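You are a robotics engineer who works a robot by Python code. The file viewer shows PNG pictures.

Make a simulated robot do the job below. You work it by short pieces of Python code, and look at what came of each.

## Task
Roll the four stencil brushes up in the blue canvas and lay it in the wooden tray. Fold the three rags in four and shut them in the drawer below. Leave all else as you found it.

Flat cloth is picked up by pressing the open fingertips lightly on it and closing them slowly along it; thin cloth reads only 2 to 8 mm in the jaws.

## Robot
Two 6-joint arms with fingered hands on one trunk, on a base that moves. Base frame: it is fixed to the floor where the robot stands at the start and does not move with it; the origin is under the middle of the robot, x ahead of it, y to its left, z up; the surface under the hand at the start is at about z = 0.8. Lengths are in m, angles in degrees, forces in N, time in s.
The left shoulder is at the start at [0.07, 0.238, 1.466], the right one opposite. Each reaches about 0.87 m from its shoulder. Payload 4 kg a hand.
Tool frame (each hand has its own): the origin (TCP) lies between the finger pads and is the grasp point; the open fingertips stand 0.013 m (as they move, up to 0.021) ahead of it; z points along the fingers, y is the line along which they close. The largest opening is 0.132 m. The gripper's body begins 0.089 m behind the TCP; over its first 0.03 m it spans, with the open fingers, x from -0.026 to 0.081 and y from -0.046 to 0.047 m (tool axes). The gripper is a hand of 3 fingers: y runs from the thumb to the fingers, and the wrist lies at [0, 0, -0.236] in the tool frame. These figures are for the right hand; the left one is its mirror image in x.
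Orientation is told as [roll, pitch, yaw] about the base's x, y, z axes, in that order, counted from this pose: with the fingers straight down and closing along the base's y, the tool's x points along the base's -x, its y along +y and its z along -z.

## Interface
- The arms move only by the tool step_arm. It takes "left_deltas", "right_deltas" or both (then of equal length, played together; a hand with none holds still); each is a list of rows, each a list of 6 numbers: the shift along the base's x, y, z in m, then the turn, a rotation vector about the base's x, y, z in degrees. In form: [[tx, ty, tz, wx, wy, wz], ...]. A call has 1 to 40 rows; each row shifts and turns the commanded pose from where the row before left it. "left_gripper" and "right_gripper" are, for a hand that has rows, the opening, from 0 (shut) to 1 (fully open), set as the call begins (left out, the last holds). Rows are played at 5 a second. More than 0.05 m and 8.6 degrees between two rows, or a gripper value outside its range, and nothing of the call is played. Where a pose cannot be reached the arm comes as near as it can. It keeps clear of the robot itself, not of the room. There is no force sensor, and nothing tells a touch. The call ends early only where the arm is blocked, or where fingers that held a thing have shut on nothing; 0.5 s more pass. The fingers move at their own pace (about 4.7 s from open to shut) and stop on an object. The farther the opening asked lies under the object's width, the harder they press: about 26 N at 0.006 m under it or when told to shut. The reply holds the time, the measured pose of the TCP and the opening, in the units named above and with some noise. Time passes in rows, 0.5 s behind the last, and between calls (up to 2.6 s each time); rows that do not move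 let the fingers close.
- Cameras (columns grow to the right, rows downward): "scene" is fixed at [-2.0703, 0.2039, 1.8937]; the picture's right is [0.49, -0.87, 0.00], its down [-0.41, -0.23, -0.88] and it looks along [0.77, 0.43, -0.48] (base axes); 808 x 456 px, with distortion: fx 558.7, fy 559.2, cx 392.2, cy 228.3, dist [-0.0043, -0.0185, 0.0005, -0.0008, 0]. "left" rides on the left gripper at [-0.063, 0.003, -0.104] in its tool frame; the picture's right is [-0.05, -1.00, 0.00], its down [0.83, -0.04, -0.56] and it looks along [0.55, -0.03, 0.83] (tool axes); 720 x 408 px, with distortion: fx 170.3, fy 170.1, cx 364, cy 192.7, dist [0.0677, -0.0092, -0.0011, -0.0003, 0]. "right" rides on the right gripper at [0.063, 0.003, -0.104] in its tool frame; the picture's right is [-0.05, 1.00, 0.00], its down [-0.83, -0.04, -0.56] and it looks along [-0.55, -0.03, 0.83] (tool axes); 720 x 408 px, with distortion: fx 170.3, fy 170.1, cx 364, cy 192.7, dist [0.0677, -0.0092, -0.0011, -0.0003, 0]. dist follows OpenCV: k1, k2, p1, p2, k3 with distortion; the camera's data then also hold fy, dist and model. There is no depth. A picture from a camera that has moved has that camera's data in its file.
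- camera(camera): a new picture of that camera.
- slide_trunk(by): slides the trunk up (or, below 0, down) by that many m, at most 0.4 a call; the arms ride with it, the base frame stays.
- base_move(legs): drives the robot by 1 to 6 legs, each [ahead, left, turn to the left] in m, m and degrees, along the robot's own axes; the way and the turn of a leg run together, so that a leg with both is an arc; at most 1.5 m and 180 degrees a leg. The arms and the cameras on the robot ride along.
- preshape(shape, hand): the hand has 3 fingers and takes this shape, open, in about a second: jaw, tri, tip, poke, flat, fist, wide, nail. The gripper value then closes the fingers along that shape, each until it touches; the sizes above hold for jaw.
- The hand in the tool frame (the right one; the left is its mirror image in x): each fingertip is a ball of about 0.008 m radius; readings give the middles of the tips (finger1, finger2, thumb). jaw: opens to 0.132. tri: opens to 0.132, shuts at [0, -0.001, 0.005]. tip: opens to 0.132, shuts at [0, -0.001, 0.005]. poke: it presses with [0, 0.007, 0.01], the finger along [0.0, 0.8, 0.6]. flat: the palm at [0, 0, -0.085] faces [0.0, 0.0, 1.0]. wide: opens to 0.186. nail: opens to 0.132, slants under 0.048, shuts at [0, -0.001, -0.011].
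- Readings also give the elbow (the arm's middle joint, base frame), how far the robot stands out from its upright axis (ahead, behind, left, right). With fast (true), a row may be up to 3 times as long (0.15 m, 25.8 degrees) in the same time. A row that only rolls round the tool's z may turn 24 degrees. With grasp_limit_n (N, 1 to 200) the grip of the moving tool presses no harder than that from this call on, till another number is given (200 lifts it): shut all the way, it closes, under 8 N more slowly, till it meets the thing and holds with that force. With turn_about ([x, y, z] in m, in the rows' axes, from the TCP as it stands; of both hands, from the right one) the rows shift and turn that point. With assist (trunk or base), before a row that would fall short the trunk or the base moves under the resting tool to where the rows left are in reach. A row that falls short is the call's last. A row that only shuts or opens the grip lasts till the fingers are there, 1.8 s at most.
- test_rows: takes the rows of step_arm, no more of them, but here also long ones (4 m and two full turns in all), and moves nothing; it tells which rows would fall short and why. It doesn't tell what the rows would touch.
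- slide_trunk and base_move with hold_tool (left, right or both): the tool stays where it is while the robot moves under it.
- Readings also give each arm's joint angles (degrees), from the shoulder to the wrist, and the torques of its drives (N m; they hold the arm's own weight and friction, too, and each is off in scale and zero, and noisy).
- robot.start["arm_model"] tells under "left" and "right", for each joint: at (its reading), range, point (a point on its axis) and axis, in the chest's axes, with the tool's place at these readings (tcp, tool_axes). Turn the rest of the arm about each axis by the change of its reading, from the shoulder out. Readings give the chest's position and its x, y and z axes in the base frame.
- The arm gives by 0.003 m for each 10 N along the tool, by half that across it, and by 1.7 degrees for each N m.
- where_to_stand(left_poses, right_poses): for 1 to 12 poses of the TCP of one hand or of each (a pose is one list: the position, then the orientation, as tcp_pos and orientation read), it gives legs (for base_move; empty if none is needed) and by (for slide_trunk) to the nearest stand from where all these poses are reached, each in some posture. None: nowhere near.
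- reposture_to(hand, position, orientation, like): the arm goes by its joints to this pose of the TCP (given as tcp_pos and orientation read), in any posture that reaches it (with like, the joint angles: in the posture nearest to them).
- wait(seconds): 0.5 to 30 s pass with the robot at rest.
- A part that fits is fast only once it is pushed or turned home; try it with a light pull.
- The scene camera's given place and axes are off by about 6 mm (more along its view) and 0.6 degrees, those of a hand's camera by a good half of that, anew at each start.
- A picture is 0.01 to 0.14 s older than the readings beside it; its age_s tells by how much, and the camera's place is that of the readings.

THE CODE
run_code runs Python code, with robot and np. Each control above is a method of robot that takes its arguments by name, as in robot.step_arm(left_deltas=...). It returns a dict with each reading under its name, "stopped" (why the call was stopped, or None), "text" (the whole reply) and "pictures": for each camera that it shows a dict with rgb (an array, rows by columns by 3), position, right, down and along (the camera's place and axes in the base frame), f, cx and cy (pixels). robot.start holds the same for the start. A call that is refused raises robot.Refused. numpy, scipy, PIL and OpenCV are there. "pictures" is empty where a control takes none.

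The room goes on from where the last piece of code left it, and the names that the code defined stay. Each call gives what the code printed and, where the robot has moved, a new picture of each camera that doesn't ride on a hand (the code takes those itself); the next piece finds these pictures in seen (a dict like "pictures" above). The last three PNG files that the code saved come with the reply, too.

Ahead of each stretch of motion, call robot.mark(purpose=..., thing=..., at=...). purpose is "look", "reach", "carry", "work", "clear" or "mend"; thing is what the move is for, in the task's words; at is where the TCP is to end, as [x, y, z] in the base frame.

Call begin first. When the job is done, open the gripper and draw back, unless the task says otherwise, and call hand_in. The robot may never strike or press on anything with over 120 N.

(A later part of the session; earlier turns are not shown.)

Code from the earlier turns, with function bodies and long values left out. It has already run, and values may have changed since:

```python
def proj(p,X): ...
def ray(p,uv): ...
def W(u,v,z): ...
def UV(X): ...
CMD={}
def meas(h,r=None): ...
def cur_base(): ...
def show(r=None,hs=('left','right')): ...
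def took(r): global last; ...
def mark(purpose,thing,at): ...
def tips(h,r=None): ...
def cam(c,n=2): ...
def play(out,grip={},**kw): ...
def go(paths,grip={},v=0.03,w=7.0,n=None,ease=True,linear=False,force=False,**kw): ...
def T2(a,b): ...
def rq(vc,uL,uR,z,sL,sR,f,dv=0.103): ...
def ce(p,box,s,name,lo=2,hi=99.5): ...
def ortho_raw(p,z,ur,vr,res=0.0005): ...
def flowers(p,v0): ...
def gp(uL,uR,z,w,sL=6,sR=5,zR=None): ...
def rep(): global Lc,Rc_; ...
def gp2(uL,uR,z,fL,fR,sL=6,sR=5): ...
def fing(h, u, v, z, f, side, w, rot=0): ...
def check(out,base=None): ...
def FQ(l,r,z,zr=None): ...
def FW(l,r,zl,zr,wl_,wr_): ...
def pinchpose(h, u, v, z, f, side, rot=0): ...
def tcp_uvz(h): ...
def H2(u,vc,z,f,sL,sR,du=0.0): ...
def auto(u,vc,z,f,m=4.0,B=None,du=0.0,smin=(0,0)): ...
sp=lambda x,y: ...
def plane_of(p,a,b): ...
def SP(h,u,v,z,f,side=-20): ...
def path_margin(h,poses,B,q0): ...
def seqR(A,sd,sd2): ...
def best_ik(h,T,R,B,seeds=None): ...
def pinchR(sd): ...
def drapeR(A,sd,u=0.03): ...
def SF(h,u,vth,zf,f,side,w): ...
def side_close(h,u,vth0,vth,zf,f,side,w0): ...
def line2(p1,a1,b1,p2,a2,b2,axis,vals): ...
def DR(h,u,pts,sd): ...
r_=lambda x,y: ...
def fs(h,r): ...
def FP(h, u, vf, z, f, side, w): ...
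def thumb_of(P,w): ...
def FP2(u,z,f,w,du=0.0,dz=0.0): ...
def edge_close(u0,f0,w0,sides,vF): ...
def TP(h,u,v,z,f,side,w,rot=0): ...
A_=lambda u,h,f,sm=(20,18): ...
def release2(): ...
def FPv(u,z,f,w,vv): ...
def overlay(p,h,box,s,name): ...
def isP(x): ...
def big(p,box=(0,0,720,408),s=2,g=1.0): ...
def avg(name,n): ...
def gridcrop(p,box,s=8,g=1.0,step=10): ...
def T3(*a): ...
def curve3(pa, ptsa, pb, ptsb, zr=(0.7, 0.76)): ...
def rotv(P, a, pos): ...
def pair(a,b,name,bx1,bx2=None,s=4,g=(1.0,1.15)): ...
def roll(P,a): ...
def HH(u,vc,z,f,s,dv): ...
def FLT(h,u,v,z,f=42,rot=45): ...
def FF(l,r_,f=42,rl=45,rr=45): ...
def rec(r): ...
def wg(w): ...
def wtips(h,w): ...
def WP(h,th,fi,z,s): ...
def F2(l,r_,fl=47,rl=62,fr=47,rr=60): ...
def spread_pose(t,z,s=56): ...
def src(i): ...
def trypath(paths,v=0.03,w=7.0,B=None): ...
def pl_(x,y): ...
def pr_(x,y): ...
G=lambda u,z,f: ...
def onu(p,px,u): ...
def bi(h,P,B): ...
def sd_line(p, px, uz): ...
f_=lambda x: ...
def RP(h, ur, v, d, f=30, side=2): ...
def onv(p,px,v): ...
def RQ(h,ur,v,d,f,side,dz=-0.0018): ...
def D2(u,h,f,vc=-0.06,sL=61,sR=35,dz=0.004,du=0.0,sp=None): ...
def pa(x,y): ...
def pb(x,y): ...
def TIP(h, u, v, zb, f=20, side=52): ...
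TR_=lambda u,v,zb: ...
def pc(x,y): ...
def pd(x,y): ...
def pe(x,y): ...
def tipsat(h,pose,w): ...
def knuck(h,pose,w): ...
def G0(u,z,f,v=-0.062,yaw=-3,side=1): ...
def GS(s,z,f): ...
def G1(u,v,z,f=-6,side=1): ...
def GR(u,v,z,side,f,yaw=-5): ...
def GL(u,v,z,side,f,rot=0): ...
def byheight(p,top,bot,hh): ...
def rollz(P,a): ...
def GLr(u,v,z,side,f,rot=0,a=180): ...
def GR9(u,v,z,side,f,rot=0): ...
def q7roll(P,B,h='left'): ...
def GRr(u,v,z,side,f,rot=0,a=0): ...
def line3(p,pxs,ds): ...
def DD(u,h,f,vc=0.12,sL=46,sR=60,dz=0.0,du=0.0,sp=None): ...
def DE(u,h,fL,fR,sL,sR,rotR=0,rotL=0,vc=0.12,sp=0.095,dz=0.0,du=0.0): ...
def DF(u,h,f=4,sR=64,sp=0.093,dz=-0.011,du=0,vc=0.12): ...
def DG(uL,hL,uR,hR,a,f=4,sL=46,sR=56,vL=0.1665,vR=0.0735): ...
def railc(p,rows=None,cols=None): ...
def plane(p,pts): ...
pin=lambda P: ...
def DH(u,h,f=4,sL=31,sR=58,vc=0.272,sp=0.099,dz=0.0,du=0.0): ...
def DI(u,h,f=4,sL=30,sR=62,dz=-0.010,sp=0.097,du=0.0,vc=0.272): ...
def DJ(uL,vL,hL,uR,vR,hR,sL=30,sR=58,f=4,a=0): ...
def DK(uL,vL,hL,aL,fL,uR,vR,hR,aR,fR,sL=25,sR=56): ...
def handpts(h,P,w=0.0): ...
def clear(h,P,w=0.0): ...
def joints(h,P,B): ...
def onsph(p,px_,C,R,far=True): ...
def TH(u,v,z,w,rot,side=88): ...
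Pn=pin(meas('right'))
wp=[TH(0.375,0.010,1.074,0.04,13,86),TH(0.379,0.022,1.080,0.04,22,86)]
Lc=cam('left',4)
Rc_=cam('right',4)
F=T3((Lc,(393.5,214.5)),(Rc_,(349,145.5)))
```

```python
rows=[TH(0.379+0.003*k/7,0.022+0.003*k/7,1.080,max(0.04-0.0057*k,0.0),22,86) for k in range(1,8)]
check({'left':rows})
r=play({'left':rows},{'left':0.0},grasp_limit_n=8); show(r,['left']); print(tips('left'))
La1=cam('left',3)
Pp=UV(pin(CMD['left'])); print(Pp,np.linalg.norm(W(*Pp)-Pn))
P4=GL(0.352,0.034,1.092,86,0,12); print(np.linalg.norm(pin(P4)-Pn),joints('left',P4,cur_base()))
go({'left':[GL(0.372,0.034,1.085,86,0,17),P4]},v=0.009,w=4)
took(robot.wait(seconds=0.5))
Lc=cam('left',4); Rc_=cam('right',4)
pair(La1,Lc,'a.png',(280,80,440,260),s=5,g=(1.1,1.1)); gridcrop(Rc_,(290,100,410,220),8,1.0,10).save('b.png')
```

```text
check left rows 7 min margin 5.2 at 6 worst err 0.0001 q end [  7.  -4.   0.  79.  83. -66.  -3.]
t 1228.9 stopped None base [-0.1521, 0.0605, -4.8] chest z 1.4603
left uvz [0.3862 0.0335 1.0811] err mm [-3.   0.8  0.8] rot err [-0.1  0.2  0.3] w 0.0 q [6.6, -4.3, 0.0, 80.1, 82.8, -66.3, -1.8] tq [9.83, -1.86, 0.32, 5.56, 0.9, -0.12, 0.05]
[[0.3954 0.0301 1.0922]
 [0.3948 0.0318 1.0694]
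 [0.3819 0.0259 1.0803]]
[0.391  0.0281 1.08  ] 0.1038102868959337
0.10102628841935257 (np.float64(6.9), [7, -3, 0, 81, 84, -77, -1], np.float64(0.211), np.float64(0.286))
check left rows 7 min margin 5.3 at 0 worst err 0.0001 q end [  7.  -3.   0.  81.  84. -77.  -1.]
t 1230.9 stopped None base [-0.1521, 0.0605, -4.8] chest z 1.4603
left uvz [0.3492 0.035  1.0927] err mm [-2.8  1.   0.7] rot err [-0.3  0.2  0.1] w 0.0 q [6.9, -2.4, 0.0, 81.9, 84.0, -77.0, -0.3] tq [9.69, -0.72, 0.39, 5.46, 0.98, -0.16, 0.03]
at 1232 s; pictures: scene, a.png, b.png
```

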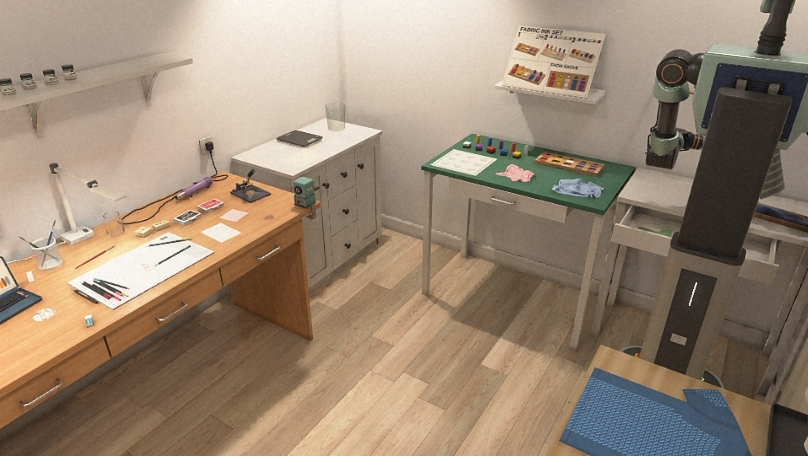

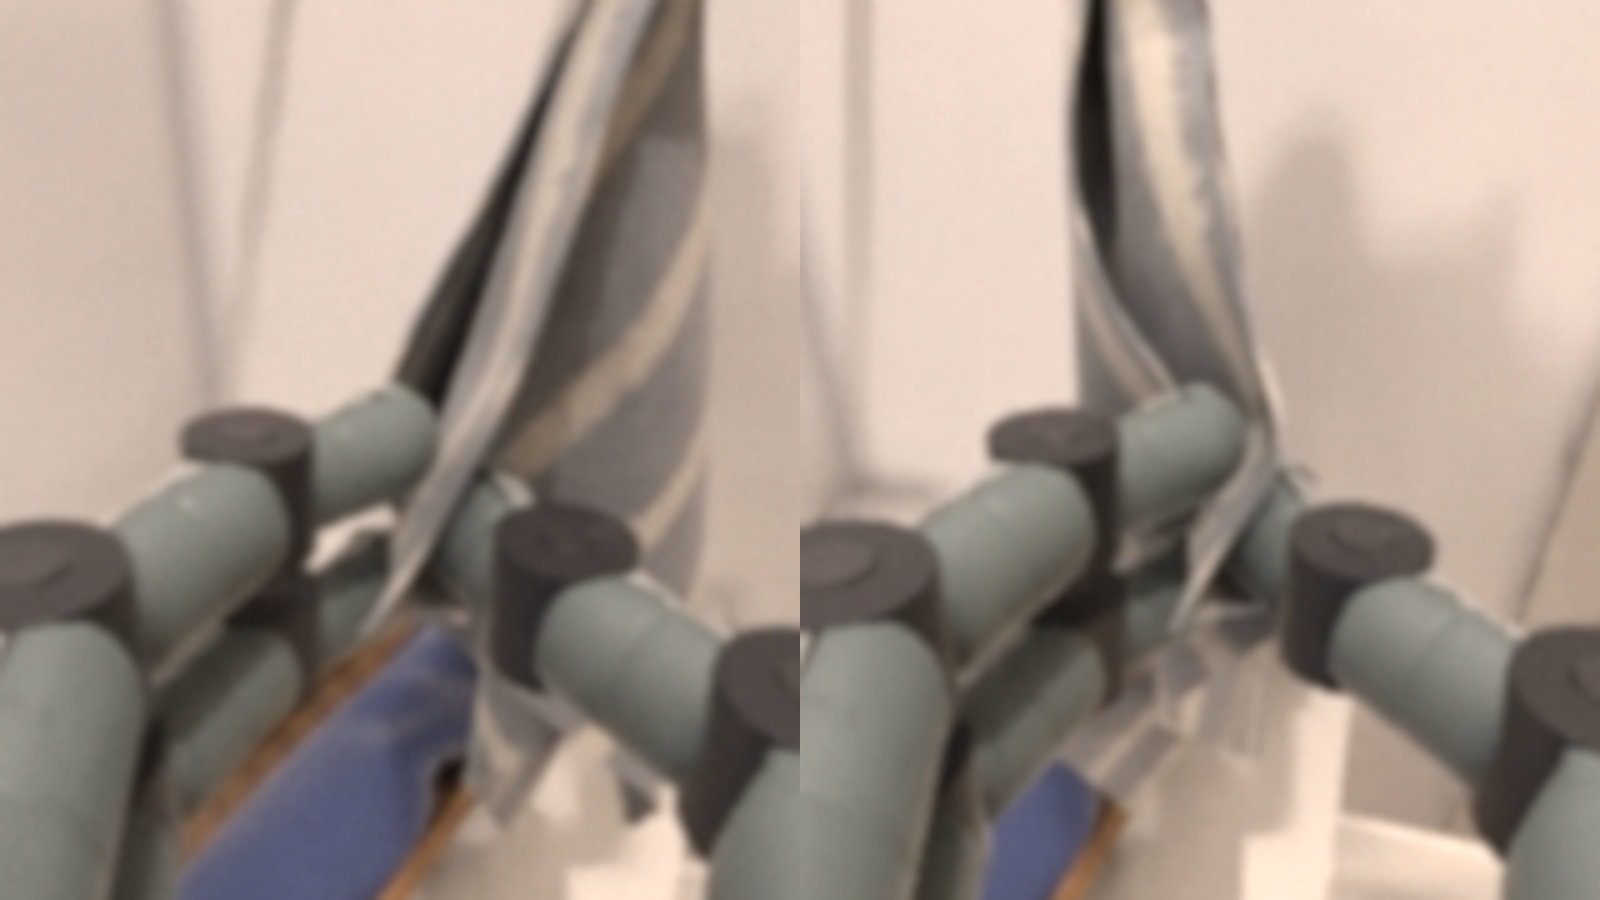

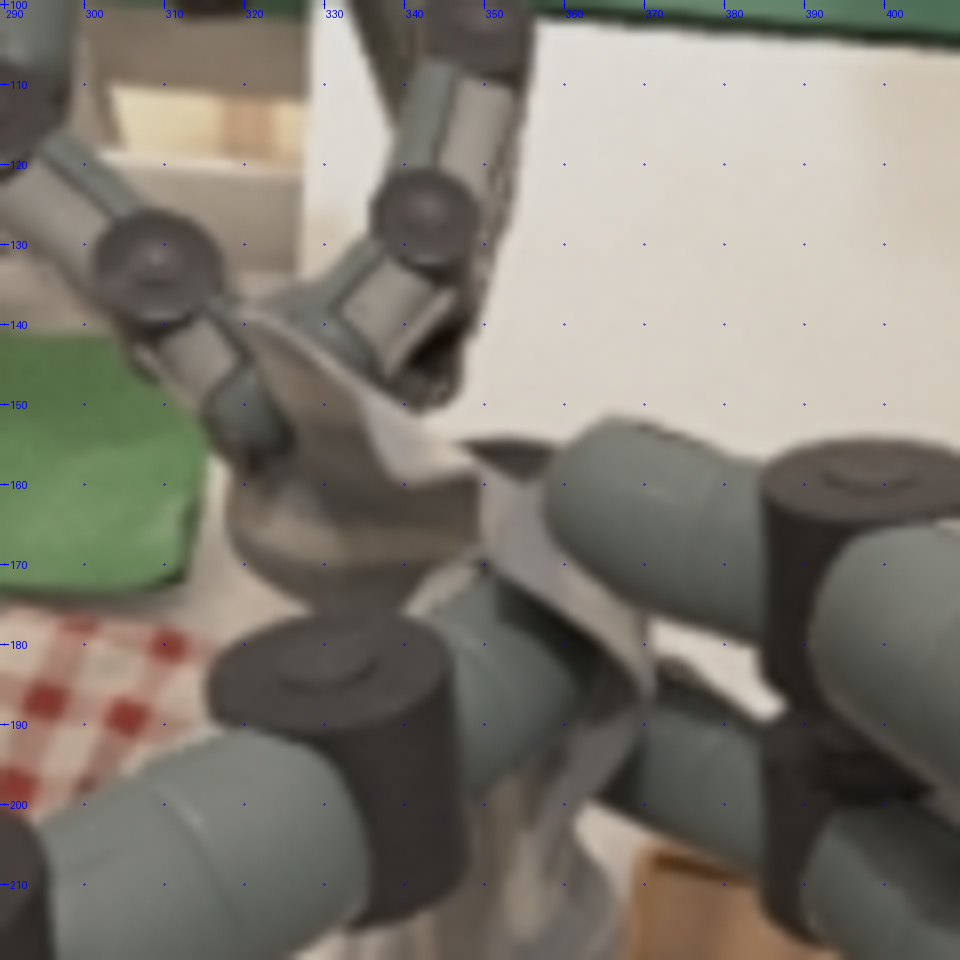

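```python
for R_ in (0.117,0.119,0.121):
    X=onsph(Rc_,(346,154.5),Pn,R_,True); print(UV(X).round(4),np.round(proj(Lc,X),1))
for px_ in [(335.5,120),(344,144),(354,158)]:
    print(px_,[onu(Lc,px_,u_).round(3).tolist() for u_ in (0.38,0.39,0.40)])
gridcrop(Lc,(315,110,405,245),9,1.15,5).save('a.png'); gridcrop(Rc_,(305,125,375,185),13,1.0,5).save('b.png')
print(tips('left'))
```

```text
[0.3732 0.0378 1.0714] [333.3 206. ]
[0.3732 0.0389 1.0697] [332.8 208.5]
[0.3733 0.04   1.068 ] [332.4 211. ]
(335.5, 120) [[0.38, 0.006, 1.127], [0.39, -0.021, 1.119], [0.4, -0.048, 1.112]]
(344, 144) [[0.38, -0.013, 1.102], [0.39, -0.044, 1.089], [0.4, -0.074, 1.076]]
(354, 158) [[0.38, -0.05, 1.071], [0.39, -0.089, 1.051], [0.4, -0.127, 1.032]]
[[0.3564 0.0299 1.1043]
 [0.3553 0.0296 1.0797]
 [0.3445 0.0274 1.0918]]
at 1232 s; pictures: a.png, b.png
```

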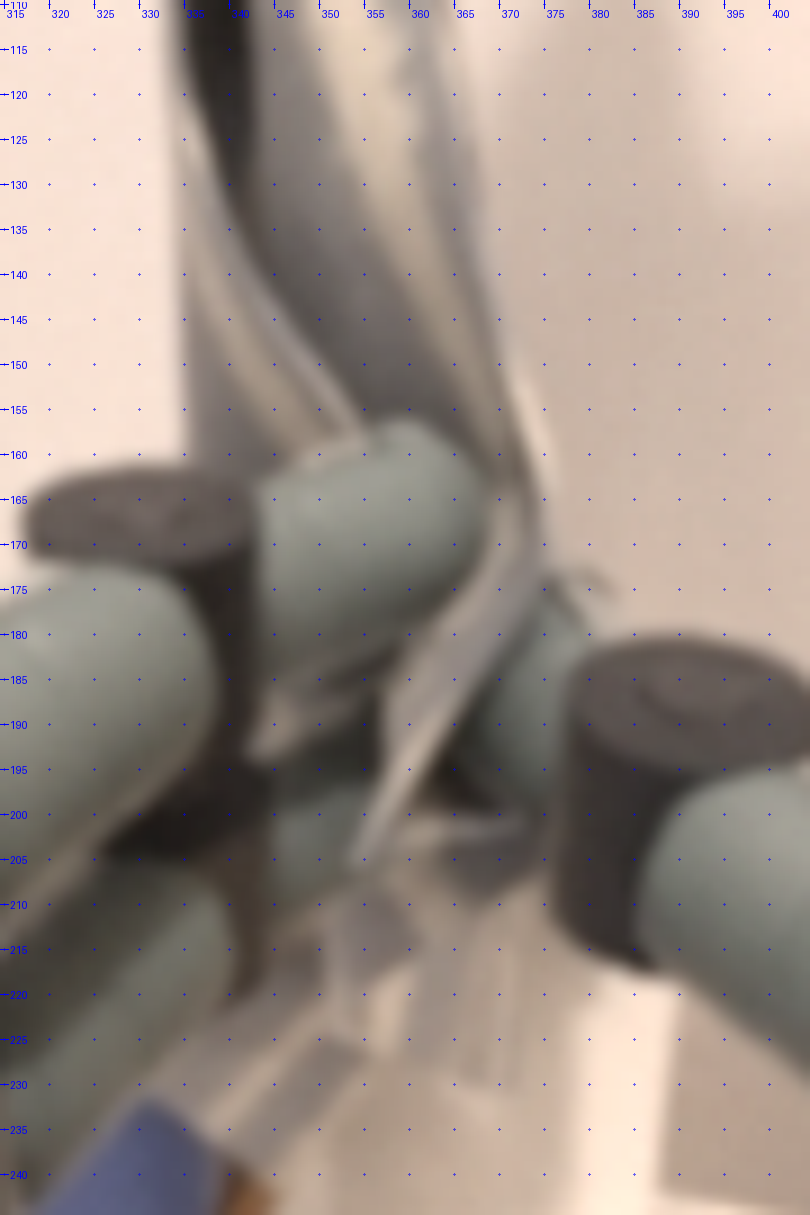

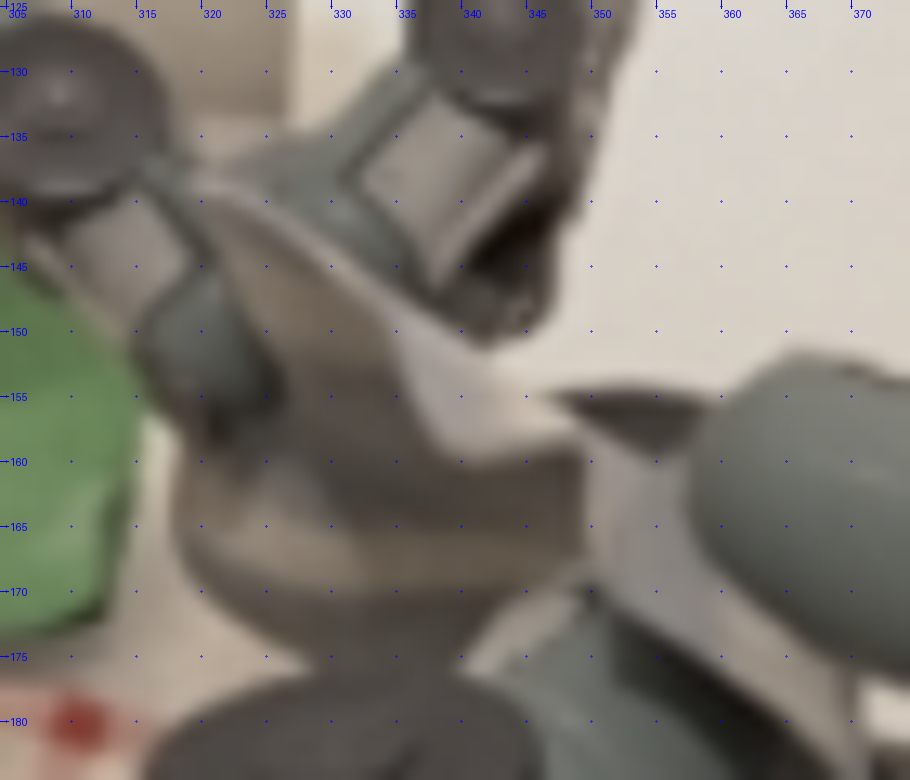

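```python
Lc=cam('left',8); Rc_=cam('right',8)
gridcrop(Lc,(290,10,400,170),6.5,1.1,10).save('a.png')
edge=[(333.5,95),(334.5,110),(336,122),(340,134),(345,144),(350,151),(355,158)]
for pl_ in edge:
    best=min(((np.abs(np.array(T3((Lc,pl_),(Rc_,(x,154.5)))[1])).sum(),x) for x in np.arange(335,366,0.5)))
    X=T3((Lc,pl_),(Rc_,(best[1],154.5)))[0]; print(pl_,best[1],round(best[0],1),X,np.linalg.norm(W(*X)-Pn).round(3))
for px_ in [(356,183),(345,188),(365,178),(370,183)]:
    X=onsph(Lc,px_,Pn,0.119,True); print(px_,None if X is None else (UV(X).round(3),np.round(proj(Rc_,X),1)))
```

```text
(333.5, 95) 360.5 0.0 [ 0.3855 -0.0076  1.1404] 0.037
(334.5, 110) 357.0 0.2 [ 0.3832 -0.0019  1.1317] 0.046
(336, 122) 354.0 0.2 [0.3808 0.0026 1.1247] 0.054
(340, 134) 349.5 0.0 [0.3765 0.007  1.1178] 0.062
(345, 144) 344.5 0.3 [0.3714 0.0106 1.112 ] 0.07
(350, 151) 340.5 0.0 [0.3669 0.0129 1.1081] 0.075
(355, 158) 336.5 0.2 [0.3623 0.0153 1.1041] 0.081
(356, 183) (array([ 0.375, -0.044,  1.04 ]), array([346.2, 219.3]))
(345, 188) (array([ 0.385, -0.03 ,  1.04 ]), array([353.7, 209.1]))
(365, 178) (array([ 0.366, -0.056,  1.042]), array([339.1, 227.8]))
(370, 183) (array([ 0.357, -0.045,  1.042]), array([332.7, 219.6]))
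at 1232 s; pictures: a.png
```

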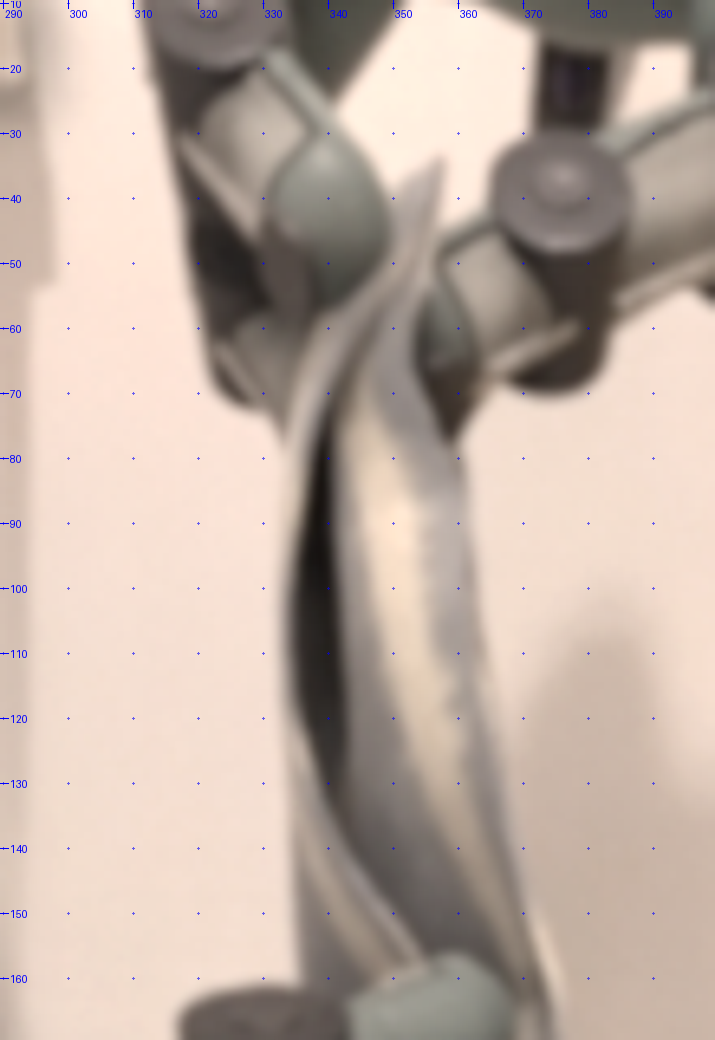

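```python
def RA(rot,side=55,f=9,A=None):
    A=UV(pin(CMD['right'])) if A is None else A
    _,R=GR9(0,0,0,side,f,rot); return (W(*A)-0.005*R[:,2],R)
A0=UV(pin(CMD['right'])); print(A0)
for rt in (-20,-35,-45,-55): print(rt,joints('right',RA(rt),cur_base()))
def LA(u,v,z,rot,side=86):
    _,R=GL(0,0,0,side,0,rot); return (W(u,v,z)-0.005*R[:,2],R)
print(UV(pin(CMD['left'])))
for p in [(0.353,0.030,1.092,20),(0.381,0.006,1.068,22),(0.37,0.015,1.076,22)]: print(joints('left',LA(*p),cur_base()))
```

```text
[ 0.3854 -0.0409  1.1572]
-20 (np.float64(17.8), [13, 6, 0, 108, 54, -88, 30], np.float64(-0.225), np.float64(-0.12))
-35 (np.float64(11.1), [6, -1, 0, 118, 39, -82, 39], np.float64(-0.19), np.float64(-0.12))
-45 (np.float64(3.0), [1, -9, 0, 122, 26, -80, 42], np.float64(-0.19), np.float64(-0.12))
-55 (np.float64(-8.2), [-3, -20, 0, 125, 12, -76, 42], np.float64(-0.19), np.float64(-0.08))
[0.353  0.0291 1.0917]
(np.float64(5.3), [1, -4, 0, 88, 82, -69, 1], np.float64(0.205), np.float64(0.286))
(np.float64(2.2), [6, -7, 0, 78, 81, -66, -5], np.float64(0.178), np.float64(0.286))
(np.float64(3.0), [4, -6, 0, 82, 81, -66, -3], np.float64(0.187), np.float64(0.286))
at 1232 s; pictures: none, as the robot has not moved
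```

```python
go({'right':[RA(-38,A=A0)],'left':[LA(0.350,0.027,1.091,20)]},v=0.01,w=5)
took(robot.wait(seconds=1.0))
Lc=cam('left',6); Rc_=cam('right',6)
gridcrop(Lc,(280,20,440,260),4.6,1.1,10).save('a.png'); gridcrop(Rc_,(260,110,400,250),7,1.0,10).save('b.png')
```

```text
check right rows 10 min margin 9.0 at 9 worst err 0.0001 q end [  4.  -3.   0. 119.  35. -82.  40.]
check left rows 10 min margin 4.8 at 9 worst err 0.0001 q end [  1.  -5.   0.  88.  81. -69.   1.]
t 1235.1 stopped None base [-0.1521, 0.0605, -4.8] chest z 1.4603
right uvz [ 0.3811 -0.0419  1.1609] err mm [-1.5  1.9  0.9] rot err [-0.2  0.1 -0. ] w 0.0 q [4.4, -3.5, 0.0, 119.8, 34.0, -82.2, 40.4] tq [8.7, -1.27, -0.19, 6.85, 0.41, 0.63, -0.01]
left uvz [0.3459 0.0317 1.0926] err mm [-2.4  0.   1.3] rot err [-0.1  0.1  0.1] w 0.0 q [0.6, -4.7, 0.0, 89.0, 81.3, -69.3, 1.0] tq [7.58, -1.3, 0.34, 5.76, 0.89, -0.08, 0.09]
at 1236 s; pictures: scene, a.png, b.png
```

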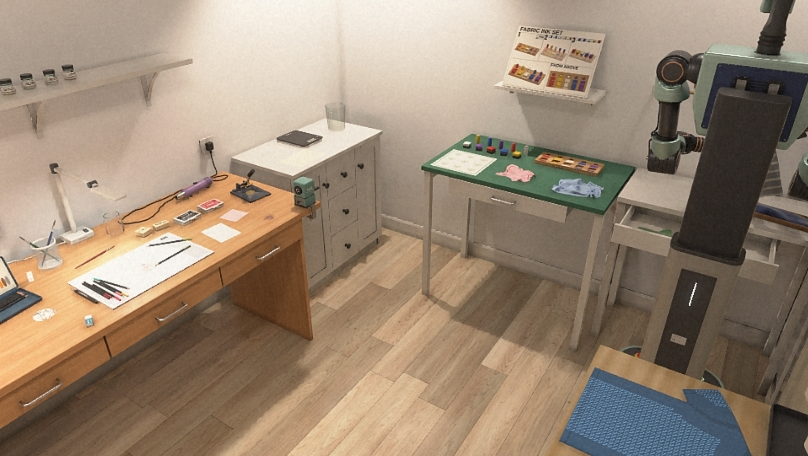

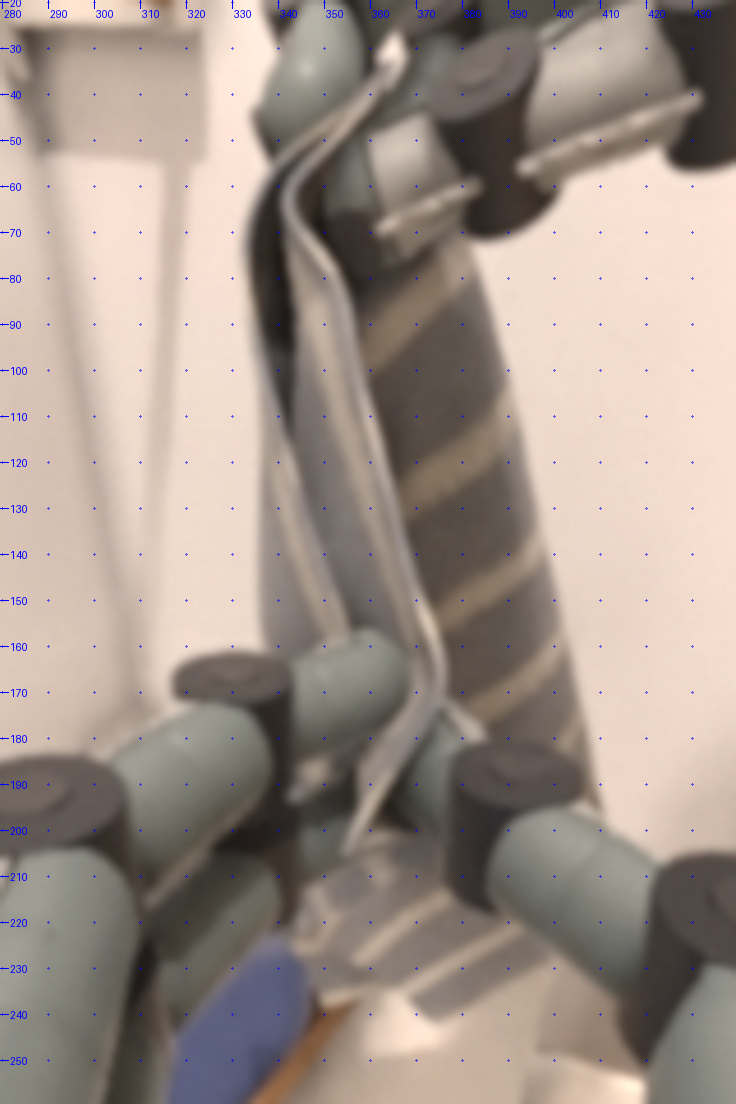

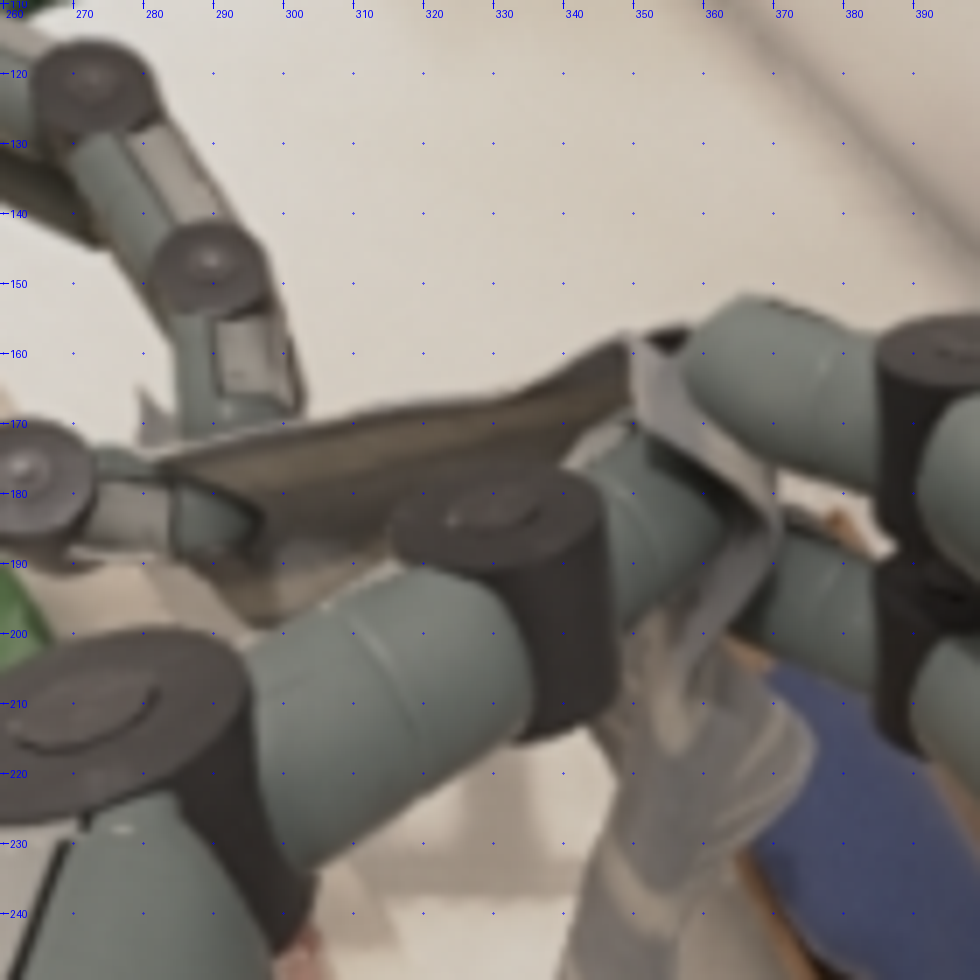

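```python
Pn=pin(meas('right'))
for px_ in [(338,110),(346,135),(355,158),(366,185),(347,190),(337,158)]:
    d=ray(Lc,px_); d/=np.linalg.norm(d); print(px_)
    for t in (0.125,0.14,0.155,0.17,0.185,0.20,0.215):
        X=np.array(Lc['position'])+t*d; print('   ',t,UV(X).round(3),np.linalg.norm(X-Pn).round(3),np.round(proj(Rc_,X)))
gridcrop(Lc,(325,100,395,245),9,1.2,5).save('a.png')
S=cam('scene',10); gridcrop(S,(745,120,808,215),9,1.3,10).save('b.png')
```

```text
(338, 110)
    0.125 [0.372 0.017 1.136] 0.061 [310. 150.]
    0.14 [0.379 0.004 1.133] 0.05 [325. 159.]
    0.155 [ 0.386 -0.009  1.13 ] 0.041 [340. 167.]
    0.17 [ 0.393 -0.022  1.127] 0.037 [354. 175.]
    0.185 [ 0.4   -0.035  1.123] 0.038 [368. 182.]
    0.2 [ 0.407 -0.048  1.12 ] 0.045 [382. 190.]
    0.215 [ 0.413 -0.061  1.117] 0.055 [395. 197.]
(346, 135)
    0.125 [0.366 0.019 1.122] 0.07 [306. 161.]
    0.14 [0.372 0.006 1.117] 0.062 [320. 170.]
    0.155 [ 0.379 -0.007  1.112] 0.056 [333. 178.]
    0.17 [ 0.385 -0.02   1.107] 0.054 [346. 186.]
    0.185 [ 0.391 -0.033  1.102] 0.057 [358. 194.]
    0.2 [ 0.397 -0.045  1.097] 0.062 [369. 201.]
    0.215 [ 0.403 -0.058  1.092] 0.071 [380. 208.]
(355, 158)
    0.125 [0.358 0.021 1.108] 0.082 [300. 170.]
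    0.14 [0.363 0.009 1.101] 0.077 [313. 179.]
    0.155 [ 0.368 -0.004  1.095] 0.074 [324. 188.]
    0.17 [ 0.374 -0.016  1.088] 0.074 [335. 196.]
    0.185 [ 0.379 -0.028  1.081] 0.077 [346. 204.]
    0.2 [ 0.384 -0.041  1.075] 0.083 [355. 211.]
    0.215 [ 0.389 -0.053  1.068] 0.091 [365. 218.]
(366, 185)
    0.125 [0.347 0.027 1.092] 0.101 [291. 179.]
    0.14 [0.35  0.016 1.083] 0.099 [302. 188.]
    0.155 [0.354 0.004 1.074] 0.099 [312. 197.]
    0.17 [ 0.358 -0.008  1.066] 0.101 [321. 204.]
    0.185 [ 0.361 -0.02   1.057] 0.105 [330. 212.]
    0.2 [ 0.365 -0.031  1.049] 0.111 [338. 219.]
    0.215 [ 0.369 -0.043  1.04 ] 0.119 [346. 225.]
(347, 190)
    0.125 [0.359 0.035 1.088] 0.104 [298. 170.]
    0.14 [0.364 0.024 1.079] 0.103 [309. 178.]
    0.155 [0.369 0.013 1.07 ] 0.103 [319. 185.]
    0.17 [0.374 0.002 1.061] 0.105 [328. 192.]
    0.185 [ 0.379 -0.009  1.052] 0.11 [337. 199.]
    0.2 [ 0.384 -0.02   1.043] 0.116 [345. 205.]
    0.215 [ 0.389 -0.031  1.034] 0.124 [352. 210.]
(337, 158)
    0.125 [0.37  0.027 1.108] 0.084 [307. 161.]
    0.14 [0.376 0.015 1.101] 0.079 [320. 169.]
    0.155 [0.383 0.003 1.094] 0.076 [331. 176.]
    0.17 [ 0.389 -0.008  1.088] 0.077 [342. 183.]
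    0.185 [ 0.396 -0.02   1.081] 0.08 [353. 190.]
    0.2 [ 0.402 -0.032  1.075] 0.086 [363. 196.]
    0.215 [ 0.409 -0.044  1.068] 0.093 [372. 202.]
at 1236 s; pictures: a.png, b.png
```

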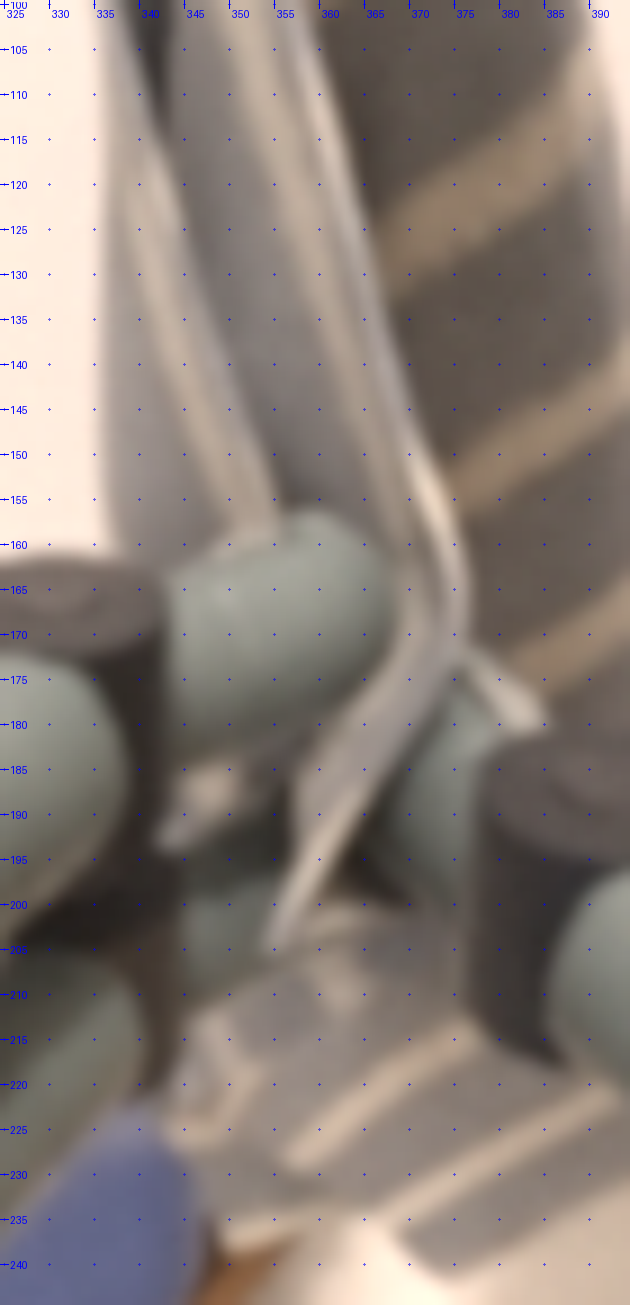

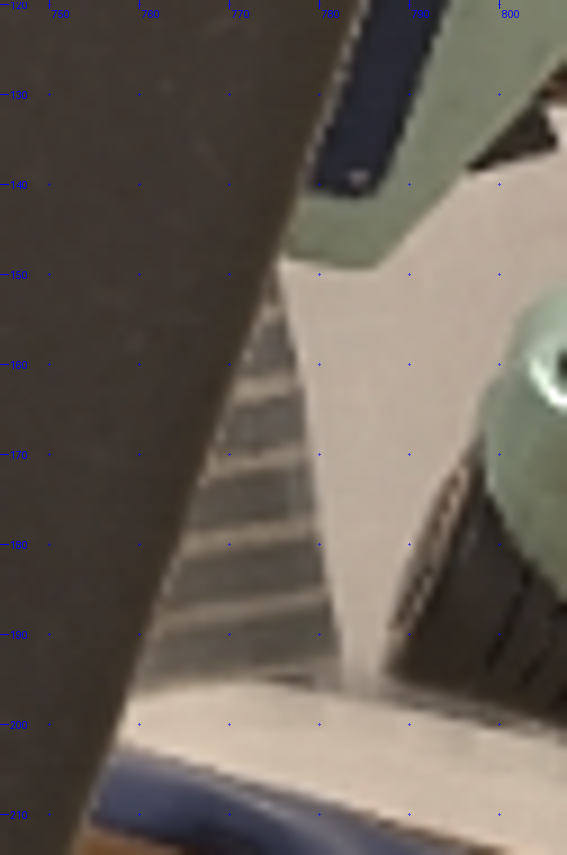

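```python
A1=np.array([0.434,-0.002,1.137]); Lp=UV(pin(CMD['left'])); print(np.linalg.norm(A1-Lp))
Am=np.array([0.411,-0.025,1.150]); print(np.linalg.norm(Am-Lp))
for rt in (-30,-34,-38): print(rt,joints('right',RA(rt,A=A1),cur_base()))
go({'right':[RA(-36,A=Am),RA(-34,A=A1)]},v=0.009,w=5)
took(robot.wait(seconds=1.0))
Lc=cam('left',6); Rc_=cam('right',6)
gridcrop(Lc,(200,40,420,280),4.3,1.1,10).save('a.png'); gridcrop(Rc_,(220,120,400,300),5.5,1.0,10).save('b.png')
```

```text
0.1000649788887201
0.09952889027814982
-30 (np.float64(5.5), [14, -6, 0, 102, 37, -81, 31], np.float64(-0.19), np.float64(-0.12))
-34 (np.float64(3.4), [12, -8, 0, 105, 33, -79, 33], np.float64(-0.19), np.float64(-0.119))
-38 (np.float64(0.9), [11, -11, 0, 107, 28, -77, 35], np.float64(-0.19), np.float64(-0.112))
check right rows 10 min margin 3.4 at 9 worst err 0.0001 q end [ 12.  -8.   0. 105.  33. -79.  33.]
t 1238.5 stopped None base [-0.1521, 0.0605, -4.8] chest z 1.4603
right uvz [ 0.4297 -0.0025  1.1396] err mm [-1.6  2.7 -0.2] rot err [-0.2  0.1  0.1] w 0.0 q [12.4, -9.0, 0.0, 105.0, 32.0, -79.6, 32.8] tq [13.6, -2.5, -0.13, 7.34, 0.41, 1.64, 0.04]
at 1240 s; pictures: scene, a.png, b.png
```

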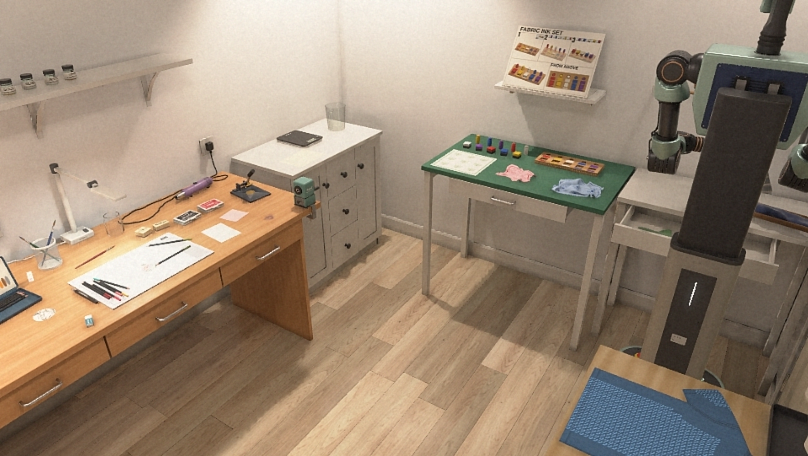

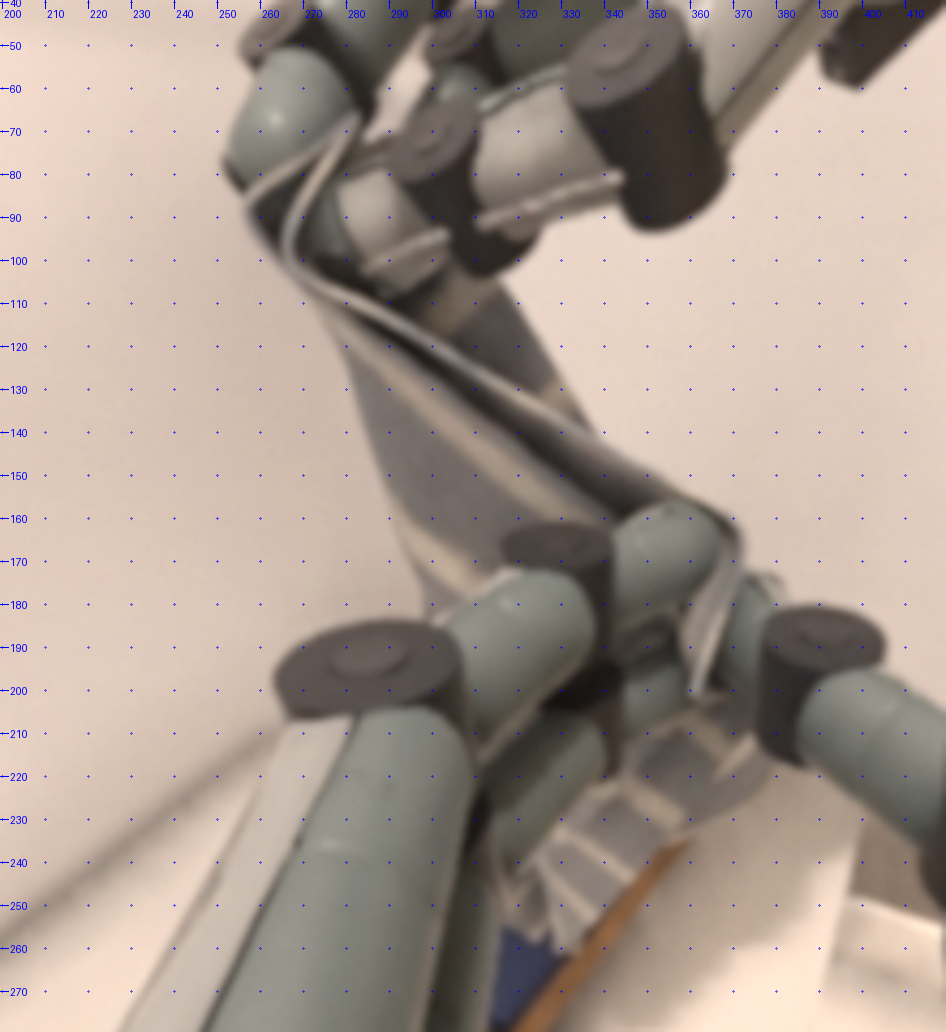

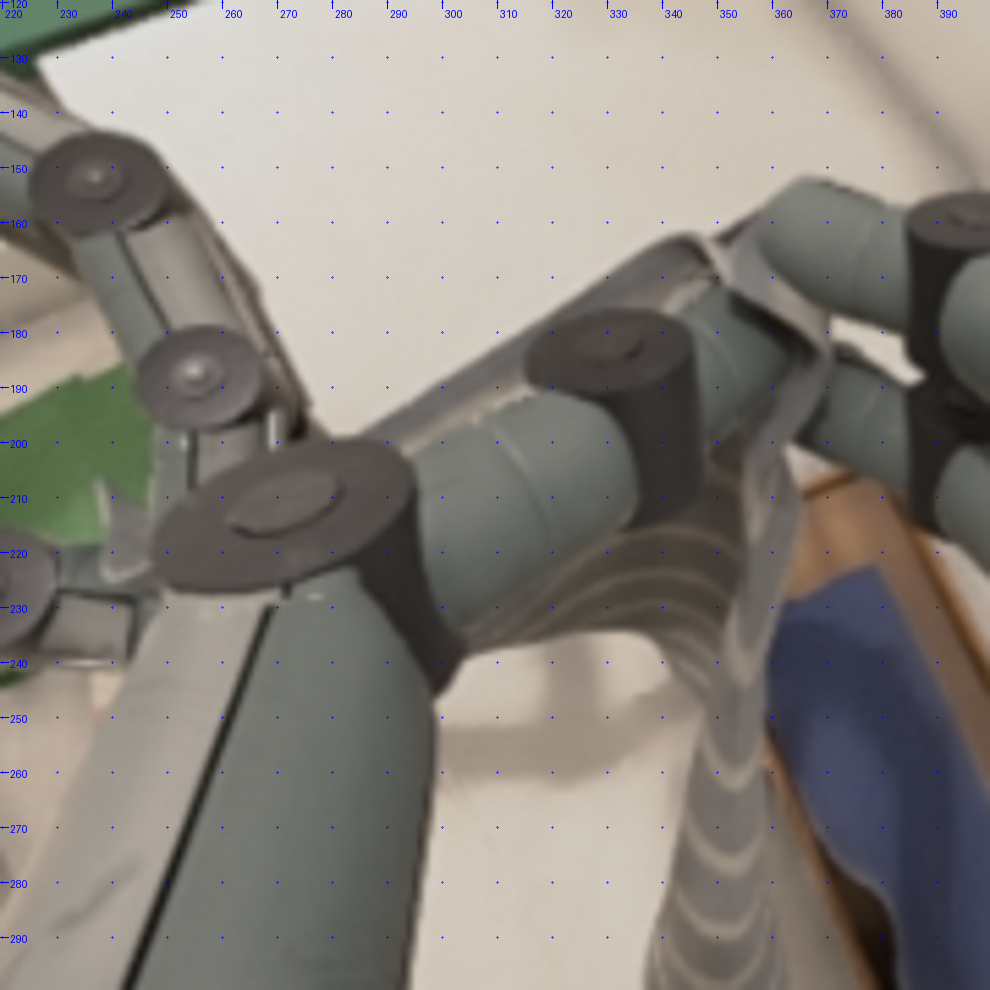

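```python
Lc=cam('left',16); Rc_=cam('right',12)
gridcrop(Lc,(320,140,400,240),11,1.35,5).save('a.png'); gridcrop(Rc_,(220,175,310,255),11,1.15,5).save('b.png'); show()
for t in tips('left'): print(np.round(proj(Lc,W(*t)),1),np.round(proj(Rc_,W(*t)),1))
```

```text
t 1239.6 stopped None base [-0.1521, 0.0605, -4.8] chest z 1.4603
left uvz [0.347  0.0318 1.0932] err mm [-1.3  0.1  1.9] rot err [-0.2  0.1  0.3] w 0.0 q [0.6, -4.8, 0.0, 89.1, 81.3, -69.2, 1.2] tq [5.88, -1.42, 0.33, 5.15, 0.62, -0.84, 0.03]
right uvz [ 0.4297 -0.0026  1.1398] err mm [-1.6  2.6 -0. ] rot err [-0.2  0.1  0.1] w 0.0 q [12.4, -9.0, 0.0, 105.0, 32.0, -79.6, 32.8] tq [13.28, -2.23, -0.18, 7.45, 0.44, 1.59, 0.04]
[355.3 166.8] [261.  216.2]
[358.2 195.8] [269.2 223.9]
[372.5 184.3] [252.3 230.4]
at 1240 s; pictures: a.png, b.png
```

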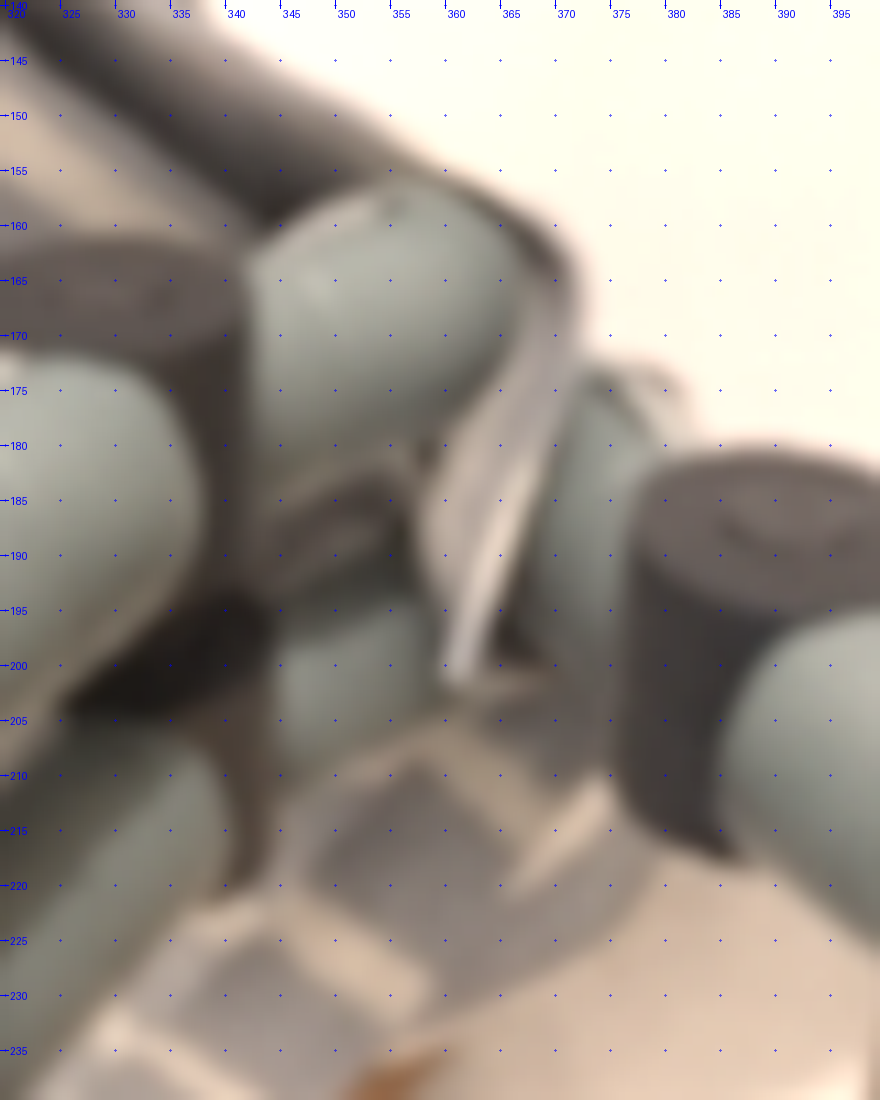

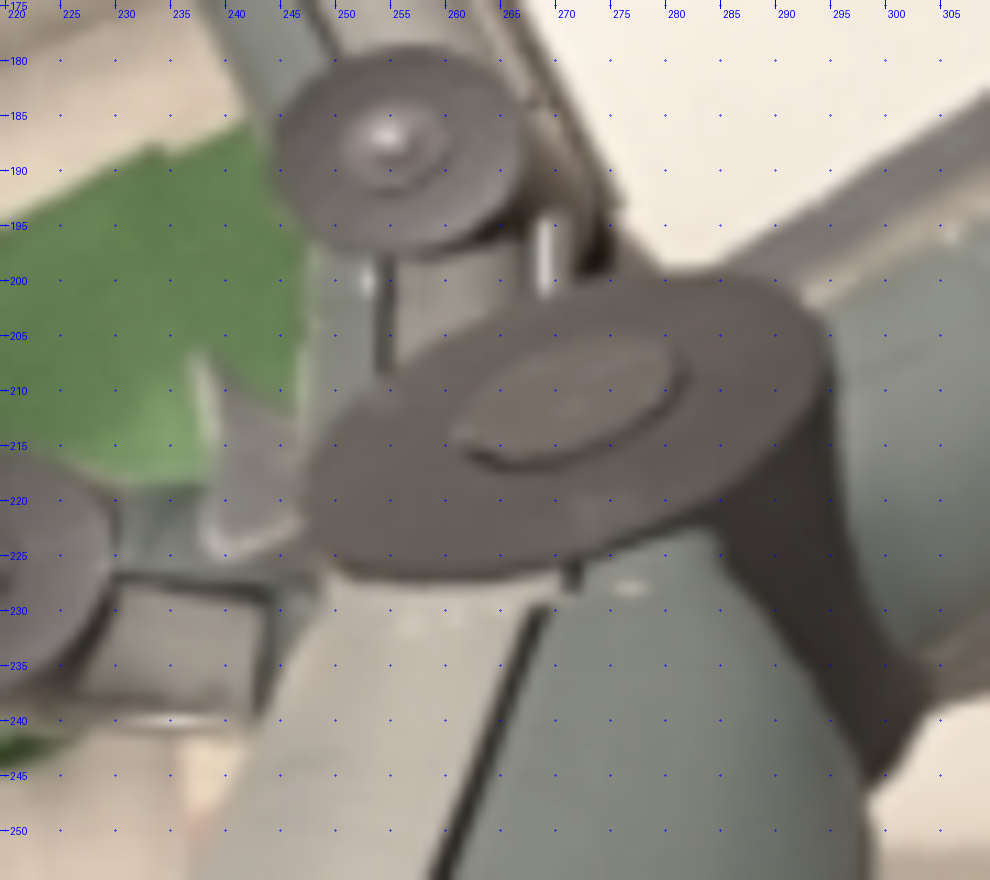

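```python
def PL_(u,v,z,side,f,rot=0):
    _,R=GL(0,0,0,side,f,rot); return (W(u,v,z)-0.005*R[:,2],R)
def PR_(u,v,z,side,f,rot=0):
    _,R=GR9(0,0,0,side,f,rot); return (W(u,v,z)-0.005*R[:,2],R)
pl=[PL_(0.375,0.068,1.17,76,8,12),PL_(0.40,0.11,1.255,62,19,4),PL_(0.42,0.14,1.33,50,29,0)]
pr=[PR_(0.428,-0.004,1.198,56,14,-20),PR_(0.424,0.021,1.266,58,22,-7),PR_(0.42,0.048,1.33,58,29,0)]
print([round(np.linalg.norm(pin(a)-pin(b)),4) for a,b in zip(pl,pr)])
print([joints('left',p,cur_base())[0] for p in pl],[joints('right',p,cur_base()) for p in pr])
mark('mend','grey striped rag: its halves hang askew',pl[-1][0])
go({'left':pl,'right':pr},v=0.02,w=5)
took(robot.wait(seconds=0.6))
Lc=cam('left',4); Rc_=cam('right',4)
pair(Lc,Rc_,'a.png',(260,0,480,300),s=3.6,g=(1.1,1.1))
```

```text
[np.float64(0.0937), np.float64(0.0928), np.float64(0.092)]
[np.float64(11.9), np.float64(19.4), np.float64(11.8)] [(np.float64(9.3), [21, -3, 0, 105, 45, -89, 27], np.float64(-0.19), np.float64(-0.12)), (np.float64(12.0), [29, -3, 0, 102, 52, -97, 19], np.float64(-0.19), np.float64(-0.12)), (np.float64(10.3), [37, -7, 0, 102, 52, -102, 16], np.float64(-0.19), np.float64(-0.11))]
check left rows 16 min margin 5.3 at 0 worst err 0.0001 q end [  38.    9.    0.  106.   62. -103.   21.]
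check right rows 16 min margin 3.8 at 0 worst err 0.0001 q end [  37.   -7.    0.  102.   52. -102.   16.]
t 1243.7 stopped None base [-0.1521, 0.0605, -4.8] chest z 1.4603
left uvz [0.4166 0.1447 1.3335] err mm [-1.8  0.9  0.7] rot err [-0.2 -0.1  0.2] w 0.0 q [37.4, 9.8, 0.0, 107.4, 62.3, -103.1, 22.0] tq [14.02, 1.72, 0.33, 3.92, 0.49, 0.56, 0.11]
right uvz [0.4175 0.0458 1.3332] err mm [-1.2  2.1  0.9] rot err [ 0.  -0.2  0.1] w 0.0 q [36.8, -7.8, 0.0, 102.8, 52.3, -102.3, 16.2] tq [14.82, -1.23, -0.24, 5.43, 0.63, 0.64, 0.06]
at 1244 s; pictures: scene, a.png
```

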